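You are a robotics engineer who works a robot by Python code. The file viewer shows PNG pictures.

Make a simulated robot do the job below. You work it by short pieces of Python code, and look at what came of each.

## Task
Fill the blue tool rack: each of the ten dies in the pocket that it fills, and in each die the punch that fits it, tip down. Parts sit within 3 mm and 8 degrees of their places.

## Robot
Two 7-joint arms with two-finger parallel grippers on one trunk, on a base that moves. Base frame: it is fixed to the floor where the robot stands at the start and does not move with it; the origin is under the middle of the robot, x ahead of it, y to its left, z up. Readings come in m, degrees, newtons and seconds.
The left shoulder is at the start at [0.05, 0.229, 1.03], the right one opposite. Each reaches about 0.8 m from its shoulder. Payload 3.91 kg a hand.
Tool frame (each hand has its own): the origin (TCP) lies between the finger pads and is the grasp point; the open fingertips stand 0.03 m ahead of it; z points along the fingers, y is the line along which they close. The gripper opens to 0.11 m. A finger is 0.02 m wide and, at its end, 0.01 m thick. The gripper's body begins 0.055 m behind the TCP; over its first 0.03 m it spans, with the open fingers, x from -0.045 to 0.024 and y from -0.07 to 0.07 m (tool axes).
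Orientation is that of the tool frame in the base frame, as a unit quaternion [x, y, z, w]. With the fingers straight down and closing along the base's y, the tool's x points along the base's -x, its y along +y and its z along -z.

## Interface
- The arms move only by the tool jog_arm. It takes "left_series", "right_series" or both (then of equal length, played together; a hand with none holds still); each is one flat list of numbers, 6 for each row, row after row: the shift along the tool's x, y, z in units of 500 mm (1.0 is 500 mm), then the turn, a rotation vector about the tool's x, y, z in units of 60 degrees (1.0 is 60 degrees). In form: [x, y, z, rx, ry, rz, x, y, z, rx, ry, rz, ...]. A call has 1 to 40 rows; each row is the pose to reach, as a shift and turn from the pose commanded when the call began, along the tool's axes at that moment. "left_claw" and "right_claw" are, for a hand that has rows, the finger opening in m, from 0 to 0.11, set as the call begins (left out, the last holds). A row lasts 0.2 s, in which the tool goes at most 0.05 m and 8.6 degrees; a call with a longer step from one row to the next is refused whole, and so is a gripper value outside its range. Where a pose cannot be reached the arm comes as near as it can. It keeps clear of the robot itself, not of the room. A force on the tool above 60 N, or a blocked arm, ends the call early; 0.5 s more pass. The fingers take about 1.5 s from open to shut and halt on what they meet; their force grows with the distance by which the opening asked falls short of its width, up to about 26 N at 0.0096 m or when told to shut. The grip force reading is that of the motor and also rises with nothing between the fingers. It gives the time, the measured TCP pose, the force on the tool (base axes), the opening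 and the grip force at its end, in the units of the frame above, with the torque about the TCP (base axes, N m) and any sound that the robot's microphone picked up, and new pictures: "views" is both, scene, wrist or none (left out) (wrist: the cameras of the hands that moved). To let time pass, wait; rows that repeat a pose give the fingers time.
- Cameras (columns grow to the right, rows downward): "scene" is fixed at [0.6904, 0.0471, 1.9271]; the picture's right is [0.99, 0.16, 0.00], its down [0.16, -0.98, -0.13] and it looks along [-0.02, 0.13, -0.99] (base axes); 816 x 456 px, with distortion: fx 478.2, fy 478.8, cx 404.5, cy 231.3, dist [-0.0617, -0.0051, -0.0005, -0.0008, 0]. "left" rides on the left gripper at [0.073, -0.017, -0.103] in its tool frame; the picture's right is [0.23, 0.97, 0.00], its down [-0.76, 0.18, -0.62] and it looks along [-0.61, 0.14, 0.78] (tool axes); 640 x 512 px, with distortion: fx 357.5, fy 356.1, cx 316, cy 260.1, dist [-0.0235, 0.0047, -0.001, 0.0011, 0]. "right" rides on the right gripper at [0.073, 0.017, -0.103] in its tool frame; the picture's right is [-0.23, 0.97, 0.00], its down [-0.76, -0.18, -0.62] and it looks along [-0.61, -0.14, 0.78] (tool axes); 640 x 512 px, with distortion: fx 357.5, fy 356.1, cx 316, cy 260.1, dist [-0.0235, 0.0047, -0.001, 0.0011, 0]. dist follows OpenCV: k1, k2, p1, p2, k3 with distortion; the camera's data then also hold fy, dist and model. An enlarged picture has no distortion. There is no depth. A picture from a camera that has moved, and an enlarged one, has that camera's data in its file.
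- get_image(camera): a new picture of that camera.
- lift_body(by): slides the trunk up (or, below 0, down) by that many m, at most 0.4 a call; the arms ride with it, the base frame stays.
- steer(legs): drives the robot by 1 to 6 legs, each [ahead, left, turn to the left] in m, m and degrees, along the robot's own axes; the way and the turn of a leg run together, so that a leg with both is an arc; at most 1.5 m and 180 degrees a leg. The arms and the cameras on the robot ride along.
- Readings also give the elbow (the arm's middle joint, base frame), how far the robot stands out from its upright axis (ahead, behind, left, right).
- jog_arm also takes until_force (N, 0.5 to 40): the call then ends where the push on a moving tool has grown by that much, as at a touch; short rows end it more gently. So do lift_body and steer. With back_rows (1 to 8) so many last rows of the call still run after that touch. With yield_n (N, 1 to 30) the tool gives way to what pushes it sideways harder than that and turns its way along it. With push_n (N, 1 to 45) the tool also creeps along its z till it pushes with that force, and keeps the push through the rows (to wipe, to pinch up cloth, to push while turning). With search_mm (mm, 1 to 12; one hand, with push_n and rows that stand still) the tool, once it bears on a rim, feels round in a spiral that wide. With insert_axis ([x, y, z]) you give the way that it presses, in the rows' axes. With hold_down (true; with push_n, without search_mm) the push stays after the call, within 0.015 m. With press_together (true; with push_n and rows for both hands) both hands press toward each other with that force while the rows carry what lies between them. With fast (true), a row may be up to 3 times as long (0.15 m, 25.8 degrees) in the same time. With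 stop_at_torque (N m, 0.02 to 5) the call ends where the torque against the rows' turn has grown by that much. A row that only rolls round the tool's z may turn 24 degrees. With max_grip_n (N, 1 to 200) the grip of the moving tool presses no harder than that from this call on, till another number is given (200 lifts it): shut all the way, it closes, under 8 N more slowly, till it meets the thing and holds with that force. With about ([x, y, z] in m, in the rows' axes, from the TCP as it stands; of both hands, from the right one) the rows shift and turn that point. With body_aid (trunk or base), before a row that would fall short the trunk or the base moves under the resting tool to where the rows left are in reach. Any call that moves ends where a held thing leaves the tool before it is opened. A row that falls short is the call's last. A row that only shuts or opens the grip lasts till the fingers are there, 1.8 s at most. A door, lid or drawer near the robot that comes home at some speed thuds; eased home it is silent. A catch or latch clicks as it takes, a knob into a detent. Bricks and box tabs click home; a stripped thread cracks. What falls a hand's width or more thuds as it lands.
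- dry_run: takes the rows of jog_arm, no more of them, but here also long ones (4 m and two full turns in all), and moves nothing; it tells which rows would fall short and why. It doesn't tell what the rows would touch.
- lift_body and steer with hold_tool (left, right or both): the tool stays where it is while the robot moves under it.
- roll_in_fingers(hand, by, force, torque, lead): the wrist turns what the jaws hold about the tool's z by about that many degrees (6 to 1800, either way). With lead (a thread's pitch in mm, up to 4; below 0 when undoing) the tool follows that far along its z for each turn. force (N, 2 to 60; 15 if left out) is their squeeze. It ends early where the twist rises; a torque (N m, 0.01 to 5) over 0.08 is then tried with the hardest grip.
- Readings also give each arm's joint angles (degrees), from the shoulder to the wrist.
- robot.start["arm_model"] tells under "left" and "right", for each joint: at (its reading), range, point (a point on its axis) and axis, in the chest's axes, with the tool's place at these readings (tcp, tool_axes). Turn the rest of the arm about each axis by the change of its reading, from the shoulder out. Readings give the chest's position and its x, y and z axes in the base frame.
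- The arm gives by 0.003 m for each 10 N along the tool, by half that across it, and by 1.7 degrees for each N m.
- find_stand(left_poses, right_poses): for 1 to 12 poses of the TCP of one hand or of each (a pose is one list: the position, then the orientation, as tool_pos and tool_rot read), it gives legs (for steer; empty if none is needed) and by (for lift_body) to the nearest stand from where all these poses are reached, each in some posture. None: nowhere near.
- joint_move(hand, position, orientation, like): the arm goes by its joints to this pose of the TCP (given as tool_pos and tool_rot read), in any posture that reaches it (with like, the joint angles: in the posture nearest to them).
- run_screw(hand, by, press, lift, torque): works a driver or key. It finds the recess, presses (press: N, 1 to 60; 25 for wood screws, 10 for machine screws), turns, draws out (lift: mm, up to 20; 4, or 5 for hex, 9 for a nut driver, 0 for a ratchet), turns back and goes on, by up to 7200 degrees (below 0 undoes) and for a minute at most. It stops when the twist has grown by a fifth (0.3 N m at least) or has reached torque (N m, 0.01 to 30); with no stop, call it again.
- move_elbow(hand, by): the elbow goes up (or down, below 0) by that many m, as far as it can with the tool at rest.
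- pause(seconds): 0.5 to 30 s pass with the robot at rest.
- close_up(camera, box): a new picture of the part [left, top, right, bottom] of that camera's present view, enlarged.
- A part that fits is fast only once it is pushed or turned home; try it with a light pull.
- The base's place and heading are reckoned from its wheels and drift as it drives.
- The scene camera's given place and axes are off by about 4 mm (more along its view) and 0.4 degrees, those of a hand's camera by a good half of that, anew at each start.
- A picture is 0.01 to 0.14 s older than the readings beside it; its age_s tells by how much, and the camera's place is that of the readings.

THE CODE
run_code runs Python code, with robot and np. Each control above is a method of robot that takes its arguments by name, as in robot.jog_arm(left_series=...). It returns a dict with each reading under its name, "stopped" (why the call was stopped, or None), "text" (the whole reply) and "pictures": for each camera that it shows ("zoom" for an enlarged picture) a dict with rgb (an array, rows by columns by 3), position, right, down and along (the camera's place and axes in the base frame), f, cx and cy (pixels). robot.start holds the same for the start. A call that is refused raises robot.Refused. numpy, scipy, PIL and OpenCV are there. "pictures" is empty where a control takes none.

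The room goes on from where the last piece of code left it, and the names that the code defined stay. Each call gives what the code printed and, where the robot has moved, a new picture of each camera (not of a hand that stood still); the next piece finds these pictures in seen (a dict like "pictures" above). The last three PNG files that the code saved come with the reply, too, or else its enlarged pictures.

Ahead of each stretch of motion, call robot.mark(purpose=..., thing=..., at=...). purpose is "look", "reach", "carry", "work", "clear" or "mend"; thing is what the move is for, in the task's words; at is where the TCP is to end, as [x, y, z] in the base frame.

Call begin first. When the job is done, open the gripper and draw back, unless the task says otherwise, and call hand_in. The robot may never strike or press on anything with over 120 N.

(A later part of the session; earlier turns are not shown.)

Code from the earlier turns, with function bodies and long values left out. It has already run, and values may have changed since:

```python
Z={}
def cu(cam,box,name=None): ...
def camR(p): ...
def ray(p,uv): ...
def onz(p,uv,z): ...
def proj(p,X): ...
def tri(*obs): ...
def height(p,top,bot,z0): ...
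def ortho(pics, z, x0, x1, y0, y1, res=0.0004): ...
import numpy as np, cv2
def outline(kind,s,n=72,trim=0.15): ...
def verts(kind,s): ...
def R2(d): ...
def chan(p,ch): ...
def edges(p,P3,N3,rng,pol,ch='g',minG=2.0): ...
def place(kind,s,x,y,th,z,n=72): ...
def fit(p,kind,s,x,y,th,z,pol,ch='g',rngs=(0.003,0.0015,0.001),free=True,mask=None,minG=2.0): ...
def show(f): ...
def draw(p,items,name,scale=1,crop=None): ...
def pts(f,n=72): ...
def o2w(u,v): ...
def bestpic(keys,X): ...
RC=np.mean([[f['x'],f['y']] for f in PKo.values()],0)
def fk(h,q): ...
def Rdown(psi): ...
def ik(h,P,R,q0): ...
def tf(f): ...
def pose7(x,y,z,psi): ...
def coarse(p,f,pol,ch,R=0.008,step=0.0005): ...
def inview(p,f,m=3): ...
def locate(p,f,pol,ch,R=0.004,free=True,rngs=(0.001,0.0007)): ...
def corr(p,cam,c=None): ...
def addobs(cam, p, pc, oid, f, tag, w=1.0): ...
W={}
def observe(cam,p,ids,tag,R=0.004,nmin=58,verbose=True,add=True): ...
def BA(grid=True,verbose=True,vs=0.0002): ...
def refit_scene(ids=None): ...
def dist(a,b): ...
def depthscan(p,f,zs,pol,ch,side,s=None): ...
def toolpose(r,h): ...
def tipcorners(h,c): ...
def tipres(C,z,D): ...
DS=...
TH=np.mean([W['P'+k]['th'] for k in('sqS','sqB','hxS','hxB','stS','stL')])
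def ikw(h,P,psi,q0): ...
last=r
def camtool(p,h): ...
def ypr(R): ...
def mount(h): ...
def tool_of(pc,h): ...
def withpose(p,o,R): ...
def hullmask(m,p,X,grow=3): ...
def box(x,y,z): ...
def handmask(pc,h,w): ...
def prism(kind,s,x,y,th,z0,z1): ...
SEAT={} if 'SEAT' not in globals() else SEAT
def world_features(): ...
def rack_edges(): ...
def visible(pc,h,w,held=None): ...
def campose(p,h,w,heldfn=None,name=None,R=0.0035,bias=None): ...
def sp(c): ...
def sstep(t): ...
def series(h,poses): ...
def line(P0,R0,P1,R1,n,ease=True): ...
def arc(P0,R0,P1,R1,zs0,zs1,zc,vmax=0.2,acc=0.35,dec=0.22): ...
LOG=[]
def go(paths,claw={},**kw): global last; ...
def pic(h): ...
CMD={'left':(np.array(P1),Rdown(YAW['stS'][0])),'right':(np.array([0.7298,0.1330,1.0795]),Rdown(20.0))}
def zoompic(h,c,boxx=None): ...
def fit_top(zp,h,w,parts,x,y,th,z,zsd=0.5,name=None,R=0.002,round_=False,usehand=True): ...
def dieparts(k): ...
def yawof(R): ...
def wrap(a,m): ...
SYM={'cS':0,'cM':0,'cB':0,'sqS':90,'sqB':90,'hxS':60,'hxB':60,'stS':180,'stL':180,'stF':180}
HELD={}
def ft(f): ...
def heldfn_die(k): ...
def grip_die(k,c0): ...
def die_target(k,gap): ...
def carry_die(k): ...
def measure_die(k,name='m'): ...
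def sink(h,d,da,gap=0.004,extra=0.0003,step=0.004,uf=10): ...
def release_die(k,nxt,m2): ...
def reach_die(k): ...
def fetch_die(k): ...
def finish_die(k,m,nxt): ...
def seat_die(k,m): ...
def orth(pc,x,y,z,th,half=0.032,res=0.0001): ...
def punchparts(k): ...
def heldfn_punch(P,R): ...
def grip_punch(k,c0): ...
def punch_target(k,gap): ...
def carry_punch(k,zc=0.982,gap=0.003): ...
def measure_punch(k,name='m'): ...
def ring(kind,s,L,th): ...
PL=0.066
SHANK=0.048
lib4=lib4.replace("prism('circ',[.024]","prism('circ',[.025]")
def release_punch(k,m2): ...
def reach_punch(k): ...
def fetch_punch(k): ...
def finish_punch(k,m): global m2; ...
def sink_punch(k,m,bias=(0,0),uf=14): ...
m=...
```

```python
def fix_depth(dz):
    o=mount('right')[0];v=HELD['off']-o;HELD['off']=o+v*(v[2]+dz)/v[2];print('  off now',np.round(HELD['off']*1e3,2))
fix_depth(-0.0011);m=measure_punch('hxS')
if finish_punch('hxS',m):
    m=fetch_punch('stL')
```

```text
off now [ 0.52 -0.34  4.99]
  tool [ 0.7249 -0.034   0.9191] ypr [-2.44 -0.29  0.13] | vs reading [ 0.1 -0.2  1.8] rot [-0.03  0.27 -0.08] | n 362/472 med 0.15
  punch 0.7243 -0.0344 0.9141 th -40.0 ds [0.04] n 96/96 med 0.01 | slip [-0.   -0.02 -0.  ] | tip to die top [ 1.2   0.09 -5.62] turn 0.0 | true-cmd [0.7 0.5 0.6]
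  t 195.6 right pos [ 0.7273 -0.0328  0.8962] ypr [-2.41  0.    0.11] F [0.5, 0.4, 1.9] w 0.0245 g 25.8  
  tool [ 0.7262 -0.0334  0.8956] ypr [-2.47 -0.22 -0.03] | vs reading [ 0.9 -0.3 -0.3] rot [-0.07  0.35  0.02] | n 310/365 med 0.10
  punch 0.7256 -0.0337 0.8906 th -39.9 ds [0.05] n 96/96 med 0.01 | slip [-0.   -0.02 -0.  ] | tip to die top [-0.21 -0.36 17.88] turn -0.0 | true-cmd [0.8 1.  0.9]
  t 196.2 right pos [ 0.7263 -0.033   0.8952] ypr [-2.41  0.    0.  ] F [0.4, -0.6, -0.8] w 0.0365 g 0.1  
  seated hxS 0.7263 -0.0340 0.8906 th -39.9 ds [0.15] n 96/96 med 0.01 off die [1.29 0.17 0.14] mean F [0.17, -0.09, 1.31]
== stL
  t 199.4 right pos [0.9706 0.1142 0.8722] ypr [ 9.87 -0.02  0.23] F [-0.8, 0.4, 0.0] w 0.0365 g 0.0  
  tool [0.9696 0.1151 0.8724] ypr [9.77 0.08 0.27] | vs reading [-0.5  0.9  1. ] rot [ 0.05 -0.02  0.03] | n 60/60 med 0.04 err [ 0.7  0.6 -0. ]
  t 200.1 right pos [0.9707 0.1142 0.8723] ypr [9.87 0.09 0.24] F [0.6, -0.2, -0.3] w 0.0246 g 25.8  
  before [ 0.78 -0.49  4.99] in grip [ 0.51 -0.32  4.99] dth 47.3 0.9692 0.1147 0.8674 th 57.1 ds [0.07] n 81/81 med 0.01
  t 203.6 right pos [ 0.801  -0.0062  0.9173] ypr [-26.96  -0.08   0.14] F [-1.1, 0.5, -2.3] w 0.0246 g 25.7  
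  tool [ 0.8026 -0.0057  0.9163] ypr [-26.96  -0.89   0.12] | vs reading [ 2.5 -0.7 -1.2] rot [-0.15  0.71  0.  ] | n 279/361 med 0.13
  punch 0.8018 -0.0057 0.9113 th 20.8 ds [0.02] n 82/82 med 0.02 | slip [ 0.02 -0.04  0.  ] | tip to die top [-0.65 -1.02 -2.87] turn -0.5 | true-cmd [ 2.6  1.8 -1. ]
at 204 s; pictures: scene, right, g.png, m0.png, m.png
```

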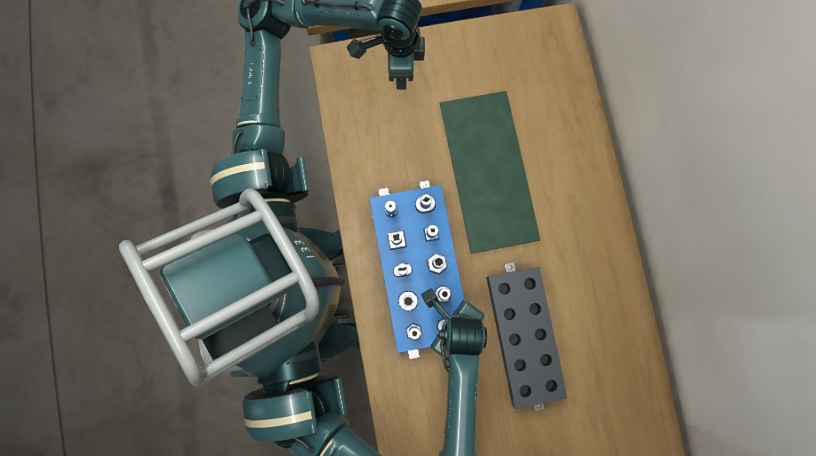

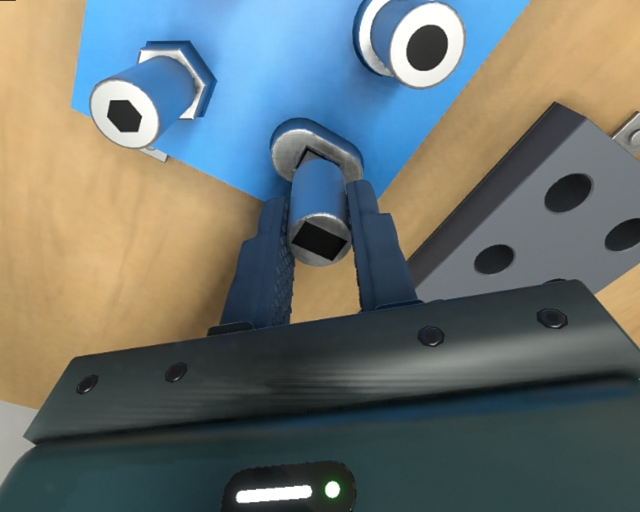

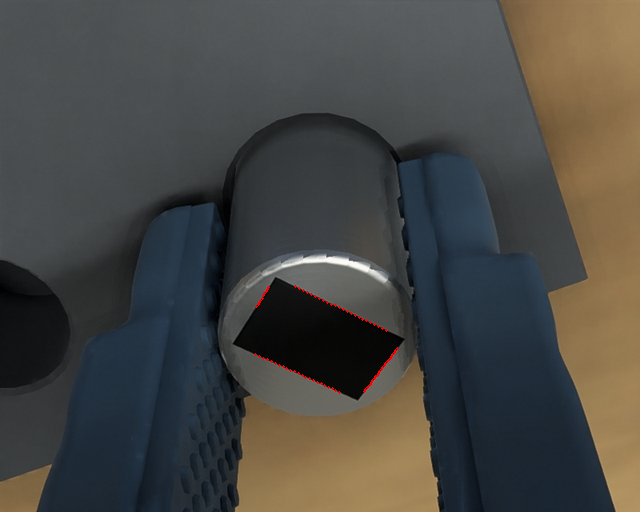

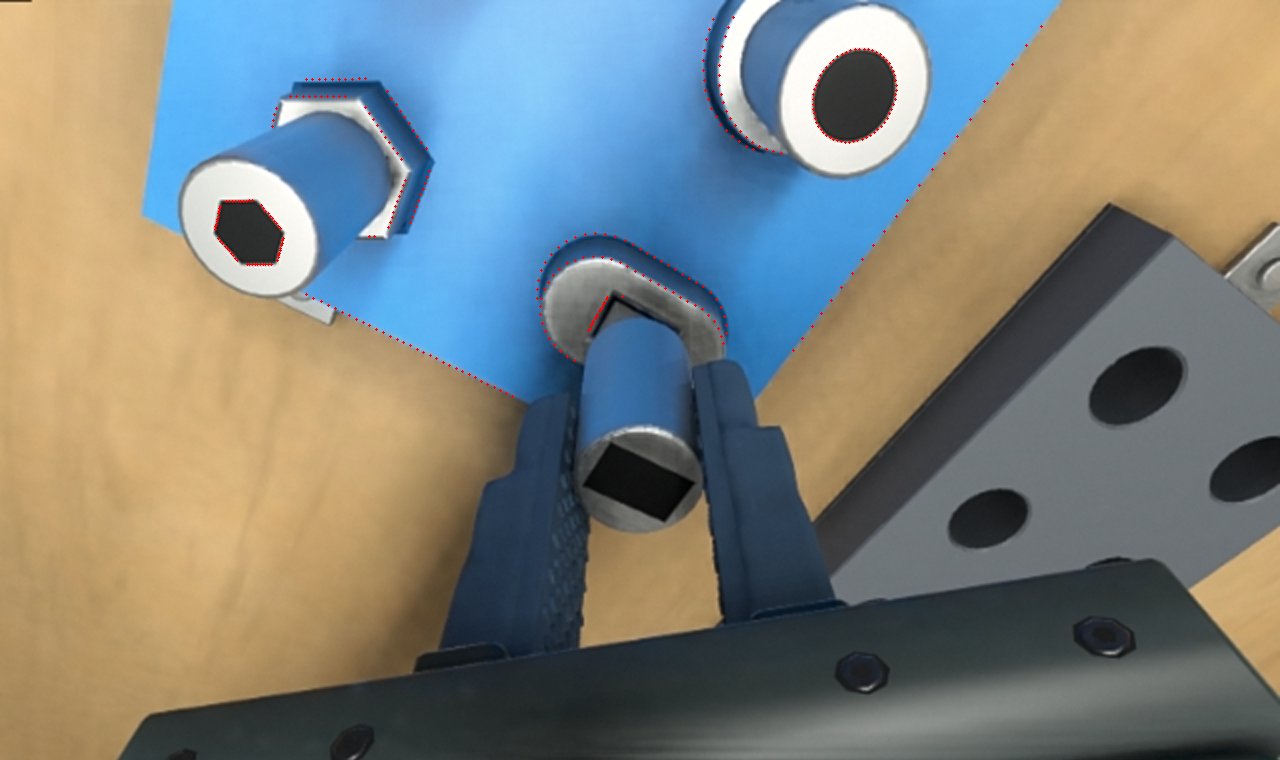

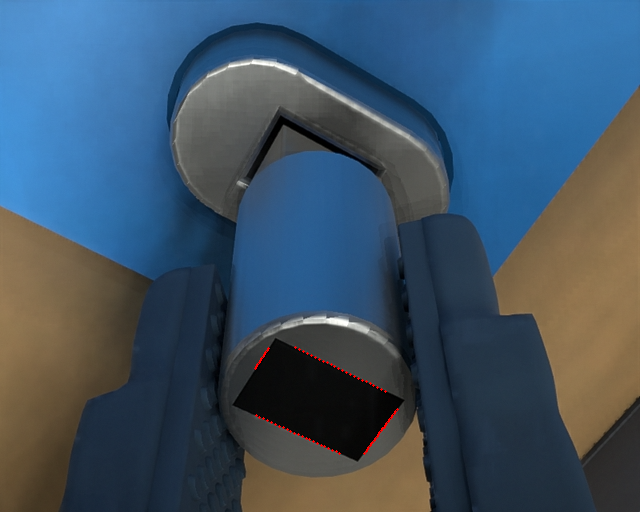

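```python
lib4=lib4.replace("            F.append(('U'+k,","            if st['punch']=='stand': F.append(('U'+k,")
exec(lib4)
m=measure_punch('stL')
c=m['c'];X=m['X'];s=SEAT['stL'];zz=zoompic('right',c,[268,112,375,198]);Q=X+c['R']@HELD['ax']*PL
zg=dict(zz,rgb=(255*(zz['rgb']/255.)**0.6).astype(np.uint8))
draw(zg,[(place('rect',[.018,.011],Q[0],Q[1],m['f']['th'],Q[2],200)[0],(255,0,0)),(place('rect',[.0187,.0117],s['x'],s['y'],s['th'],s['z']-0.0015,200)[0],(0,255,0))],'tip',2)
```

```text
tool [ 0.801  -0.0058  0.9168] ypr [-27.04  -0.17   0.16] | vs reading [ 0.9 -0.9 -0.7] rot [-0.11 -0.01 -0.08] | n 194/235 med 0.10
  punch 0.8003 -0.0059 0.9118 th 20.5 ds [0.06] n 81/81 med 0.01 | slip [ 0.01 -0.03 -0.  ] | tip to die top [ 0.02 -0.87 -3.35] turn -0.2 | true-cmd [ 1.   1.6 -0.5]
at 204 s; pictures: m0.png, m.png, tip.png
```

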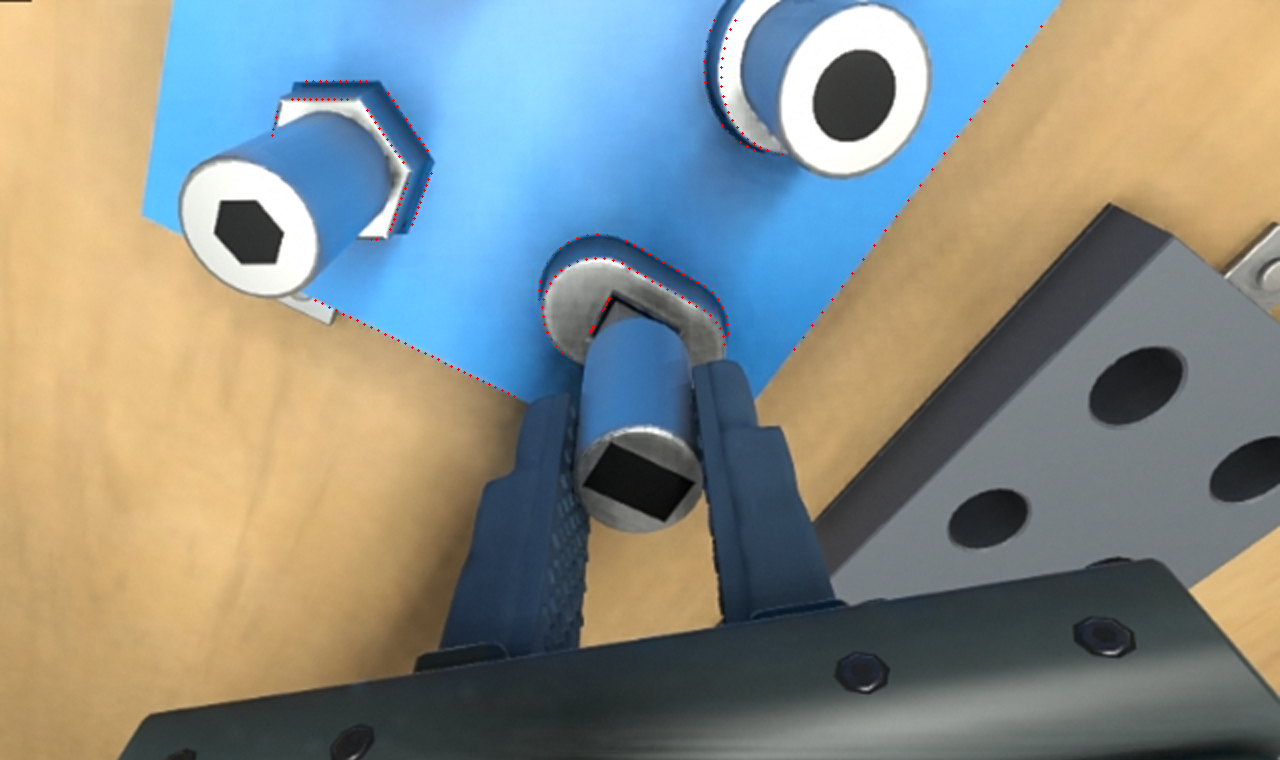

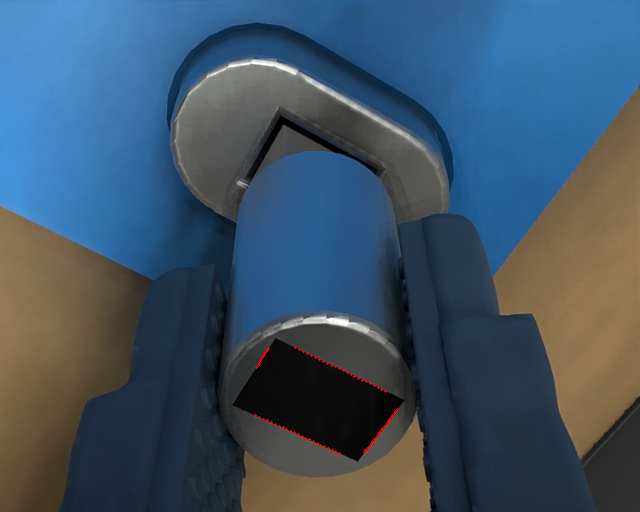

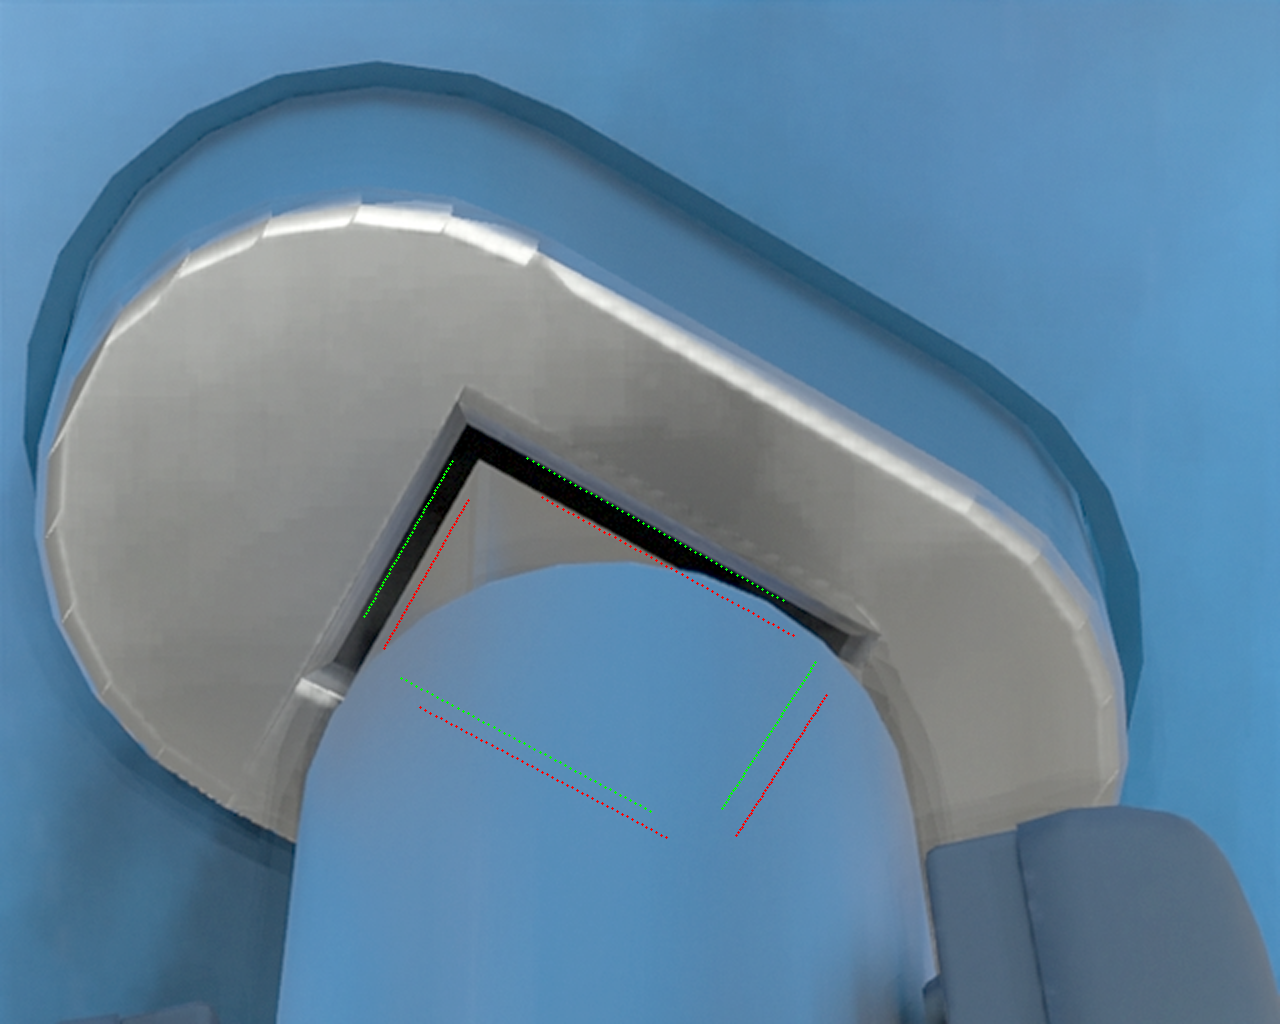

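```python
m['d'][1]+=0.0001
if finish_punch('stL',m):
    rest=np.r_[RC+R2(20)@[0.03,-0.36],1.02]
    robot.mark(purpose='clear',thing='blue tool rack',at=rest.tolist())
    r=go({'right':arc(*CMD['right'],rest,Rdown(20),CMD['right'][0][2]+0.04,1.02,1.02)})
    for n,b in(('f1',[350,178,486,254]),('f2',[355,240,491,316]),('f3',[365,288,501,364])): Z[n]=cu('scene',b,n)
    for k in DS:
        s=SEAT[k];u=W['U'+k];pk=W['P'+k];p=corr(bestpic(['f1','f2','f3'],[s['x'],s['y'],0.89]),'scene')
        f=fit_top(p,None,0,punchparts(k),s['x'],s['y'],TH,s['z']+SHANK,zsd=0.05,round_=SYM[k]==0,usehand=False)
        print(k,ft(f),'off pocket mm',np.round([(f['x']-pk['x'])*1e3,(f['y']-pk['y'])*1e3],2))
```

```text
t 205.5 right pos [ 0.8011 -0.0083  0.8963] ypr [-27.41  -0.06   0.25] F [0.5, -0.1, -1.0] w 0.0246 g 26.1  
  tool [ 0.8013 -0.0068  0.8957] ypr [-27.47  -0.02   0.25] | vs reading [ 0.6 -0.1  0.3] rot [-0.11  0.01 -0.08] | n 176/208 med 0.09
  punch 0.8007 -0.0069 0.8907 th 19.9 ds [0.06] n 81/81 med 0.01 | slip [ 0.01 -0.02 -0.  ] | tip to die top [-0.5  -0.01 17.8 ] turn 0.3 | true-cmd [ 1.3  1.4 -0.1]
  t 206.0 right pos [ 0.8007 -0.0083  0.8963] ypr [-27.41   0.03   0.11] F [-0.1, 0.2, 0.3] w 0.0365 g 0.0  
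  seated stL 0.8015 -0.0066 0.8907 th 19.9 ds [0.07] n 96/96 med 0.01 off die [ 1.45 -0.1   0.21] mean F [0.09, -0.1, -0.07]
  t 209.6 right pos [ 0.8673 -0.2151  1.0188] ypr [20.04 -0.15  0.21] F [0.3, -0.3, -0.1] w 0.0365 g 0.2  
cS 0.6283 0.2285 0.8905 th 20.1 ds [0.02] n 96/96 med 0.03 off pocket mm [-0.71  0.  ]
cM 0.7755 0.0590 0.8905 th 20.1 ds [-0.] n 96/96 med 0.02 off pocket mm [-0.77  0.09]
cB 0.7006 0.0311 0.8905 th 20.1 ds [0.] n 96/96 med 0.02 off pocket mm [-0.61 -0.32]
sqS 0.7282 0.1905 0.8905 th 19.9 ds [0.01] n 96/96 med 0.03 off pocket mm [0.09 0.21]
sqB 0.6524 0.1623 0.8905 th 20.1 ds [0.] n 96/96 med 0.03 off pocket mm [-0.65 -0.35]
hxS 0.7249 -0.0339 0.8905 th 19.9 ds [0.02] n 96/96 med 0.03 off pocket mm [-0.39  0.46]
hxB 0.7520 0.1252 0.8905 th 20.1 ds [0.02] n 96/96 med 0.02 off pocket mm [-0.24  0.6 ]
stS 0.6773 0.0970 0.8905 th 20.1 ds [-0.01] n 96/96 med 0.02 off pocket mm [ 0.1 -0.2]
stL 0.8002 -0.0068 0.8905 th 19.9 ds [0.03] n 96/96 med 0.02 off pocket mm [-0.16  0.16]
stF 0.7033 0.2557 0.8905 th 20.1 ds [0.02] n 96/96 med 0.02 off pocket mm [-0.8  -0.36]
at 210 s; pictures: scene, right, f1.png, f2.png, f3.png
```

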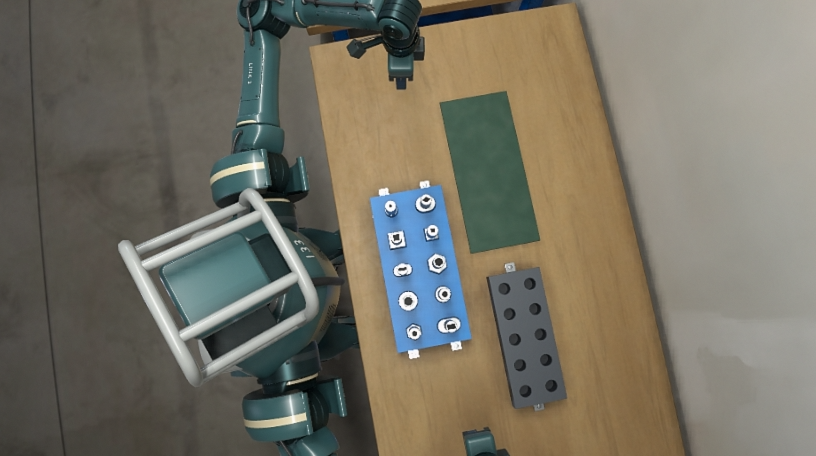

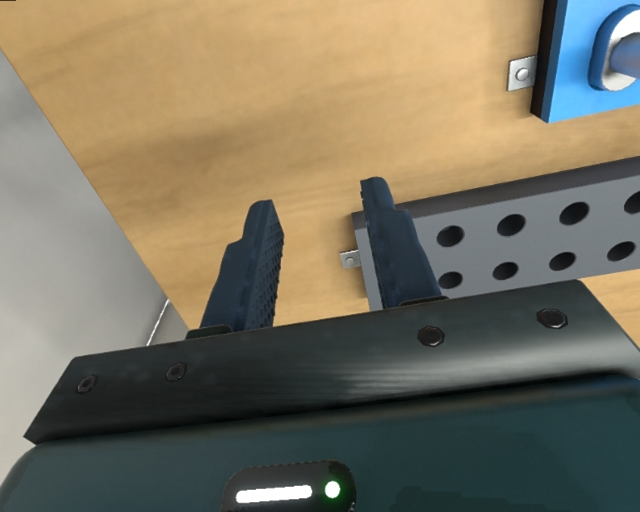

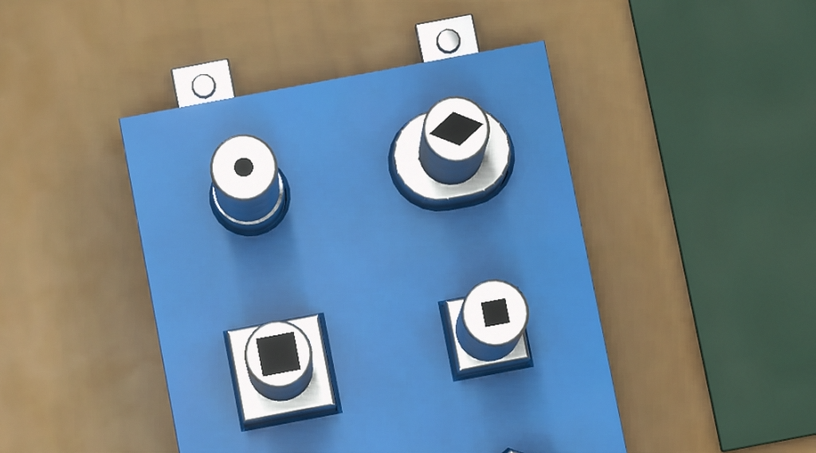

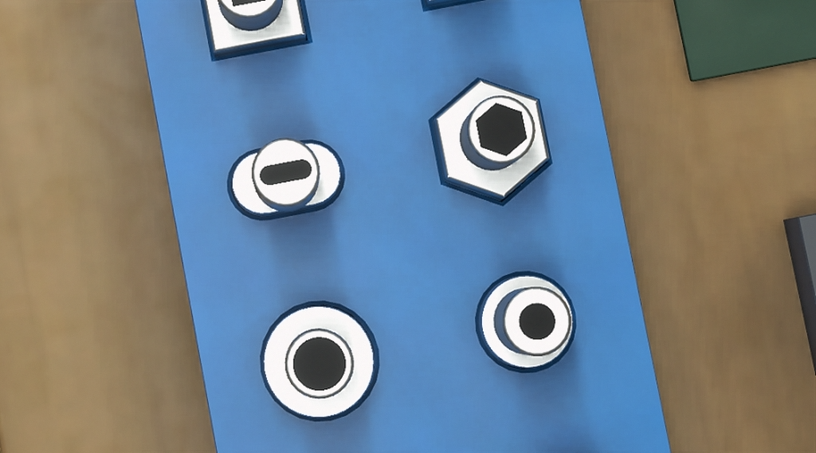

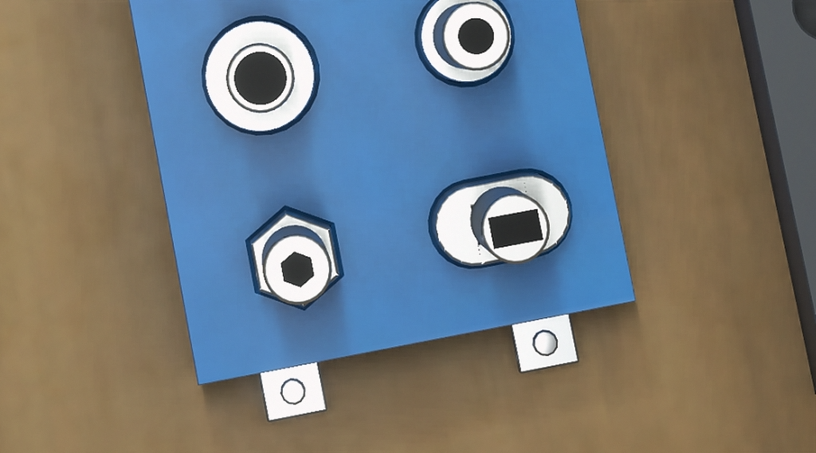

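```python
import re
for t in LOG:
    for l in t.split('\n'):
        if re.search('sound|heard|thud|click|crack|stopped|bump|left the',l): print(t.split('\n')[0],'|',l)
print(len(LOG),last['left_width'],last['right_width'],last['left_tool_pos'],last['right_tool_pos'])
```

```text
t: 102.8 | stopped in row 6 (left hand): the force on the tool changed by as much as was asked; the commanded pose now lies on the row's line, as far along as the tool got
102 0.0499 0.0365 [0.6066, 0.4979, 1.0001] [0.8673, -0.2151, 1.0188]
at 210 s; pictures: none, as the robot has not moved
```

Request:
hand_in()

```text
Handed in.
```

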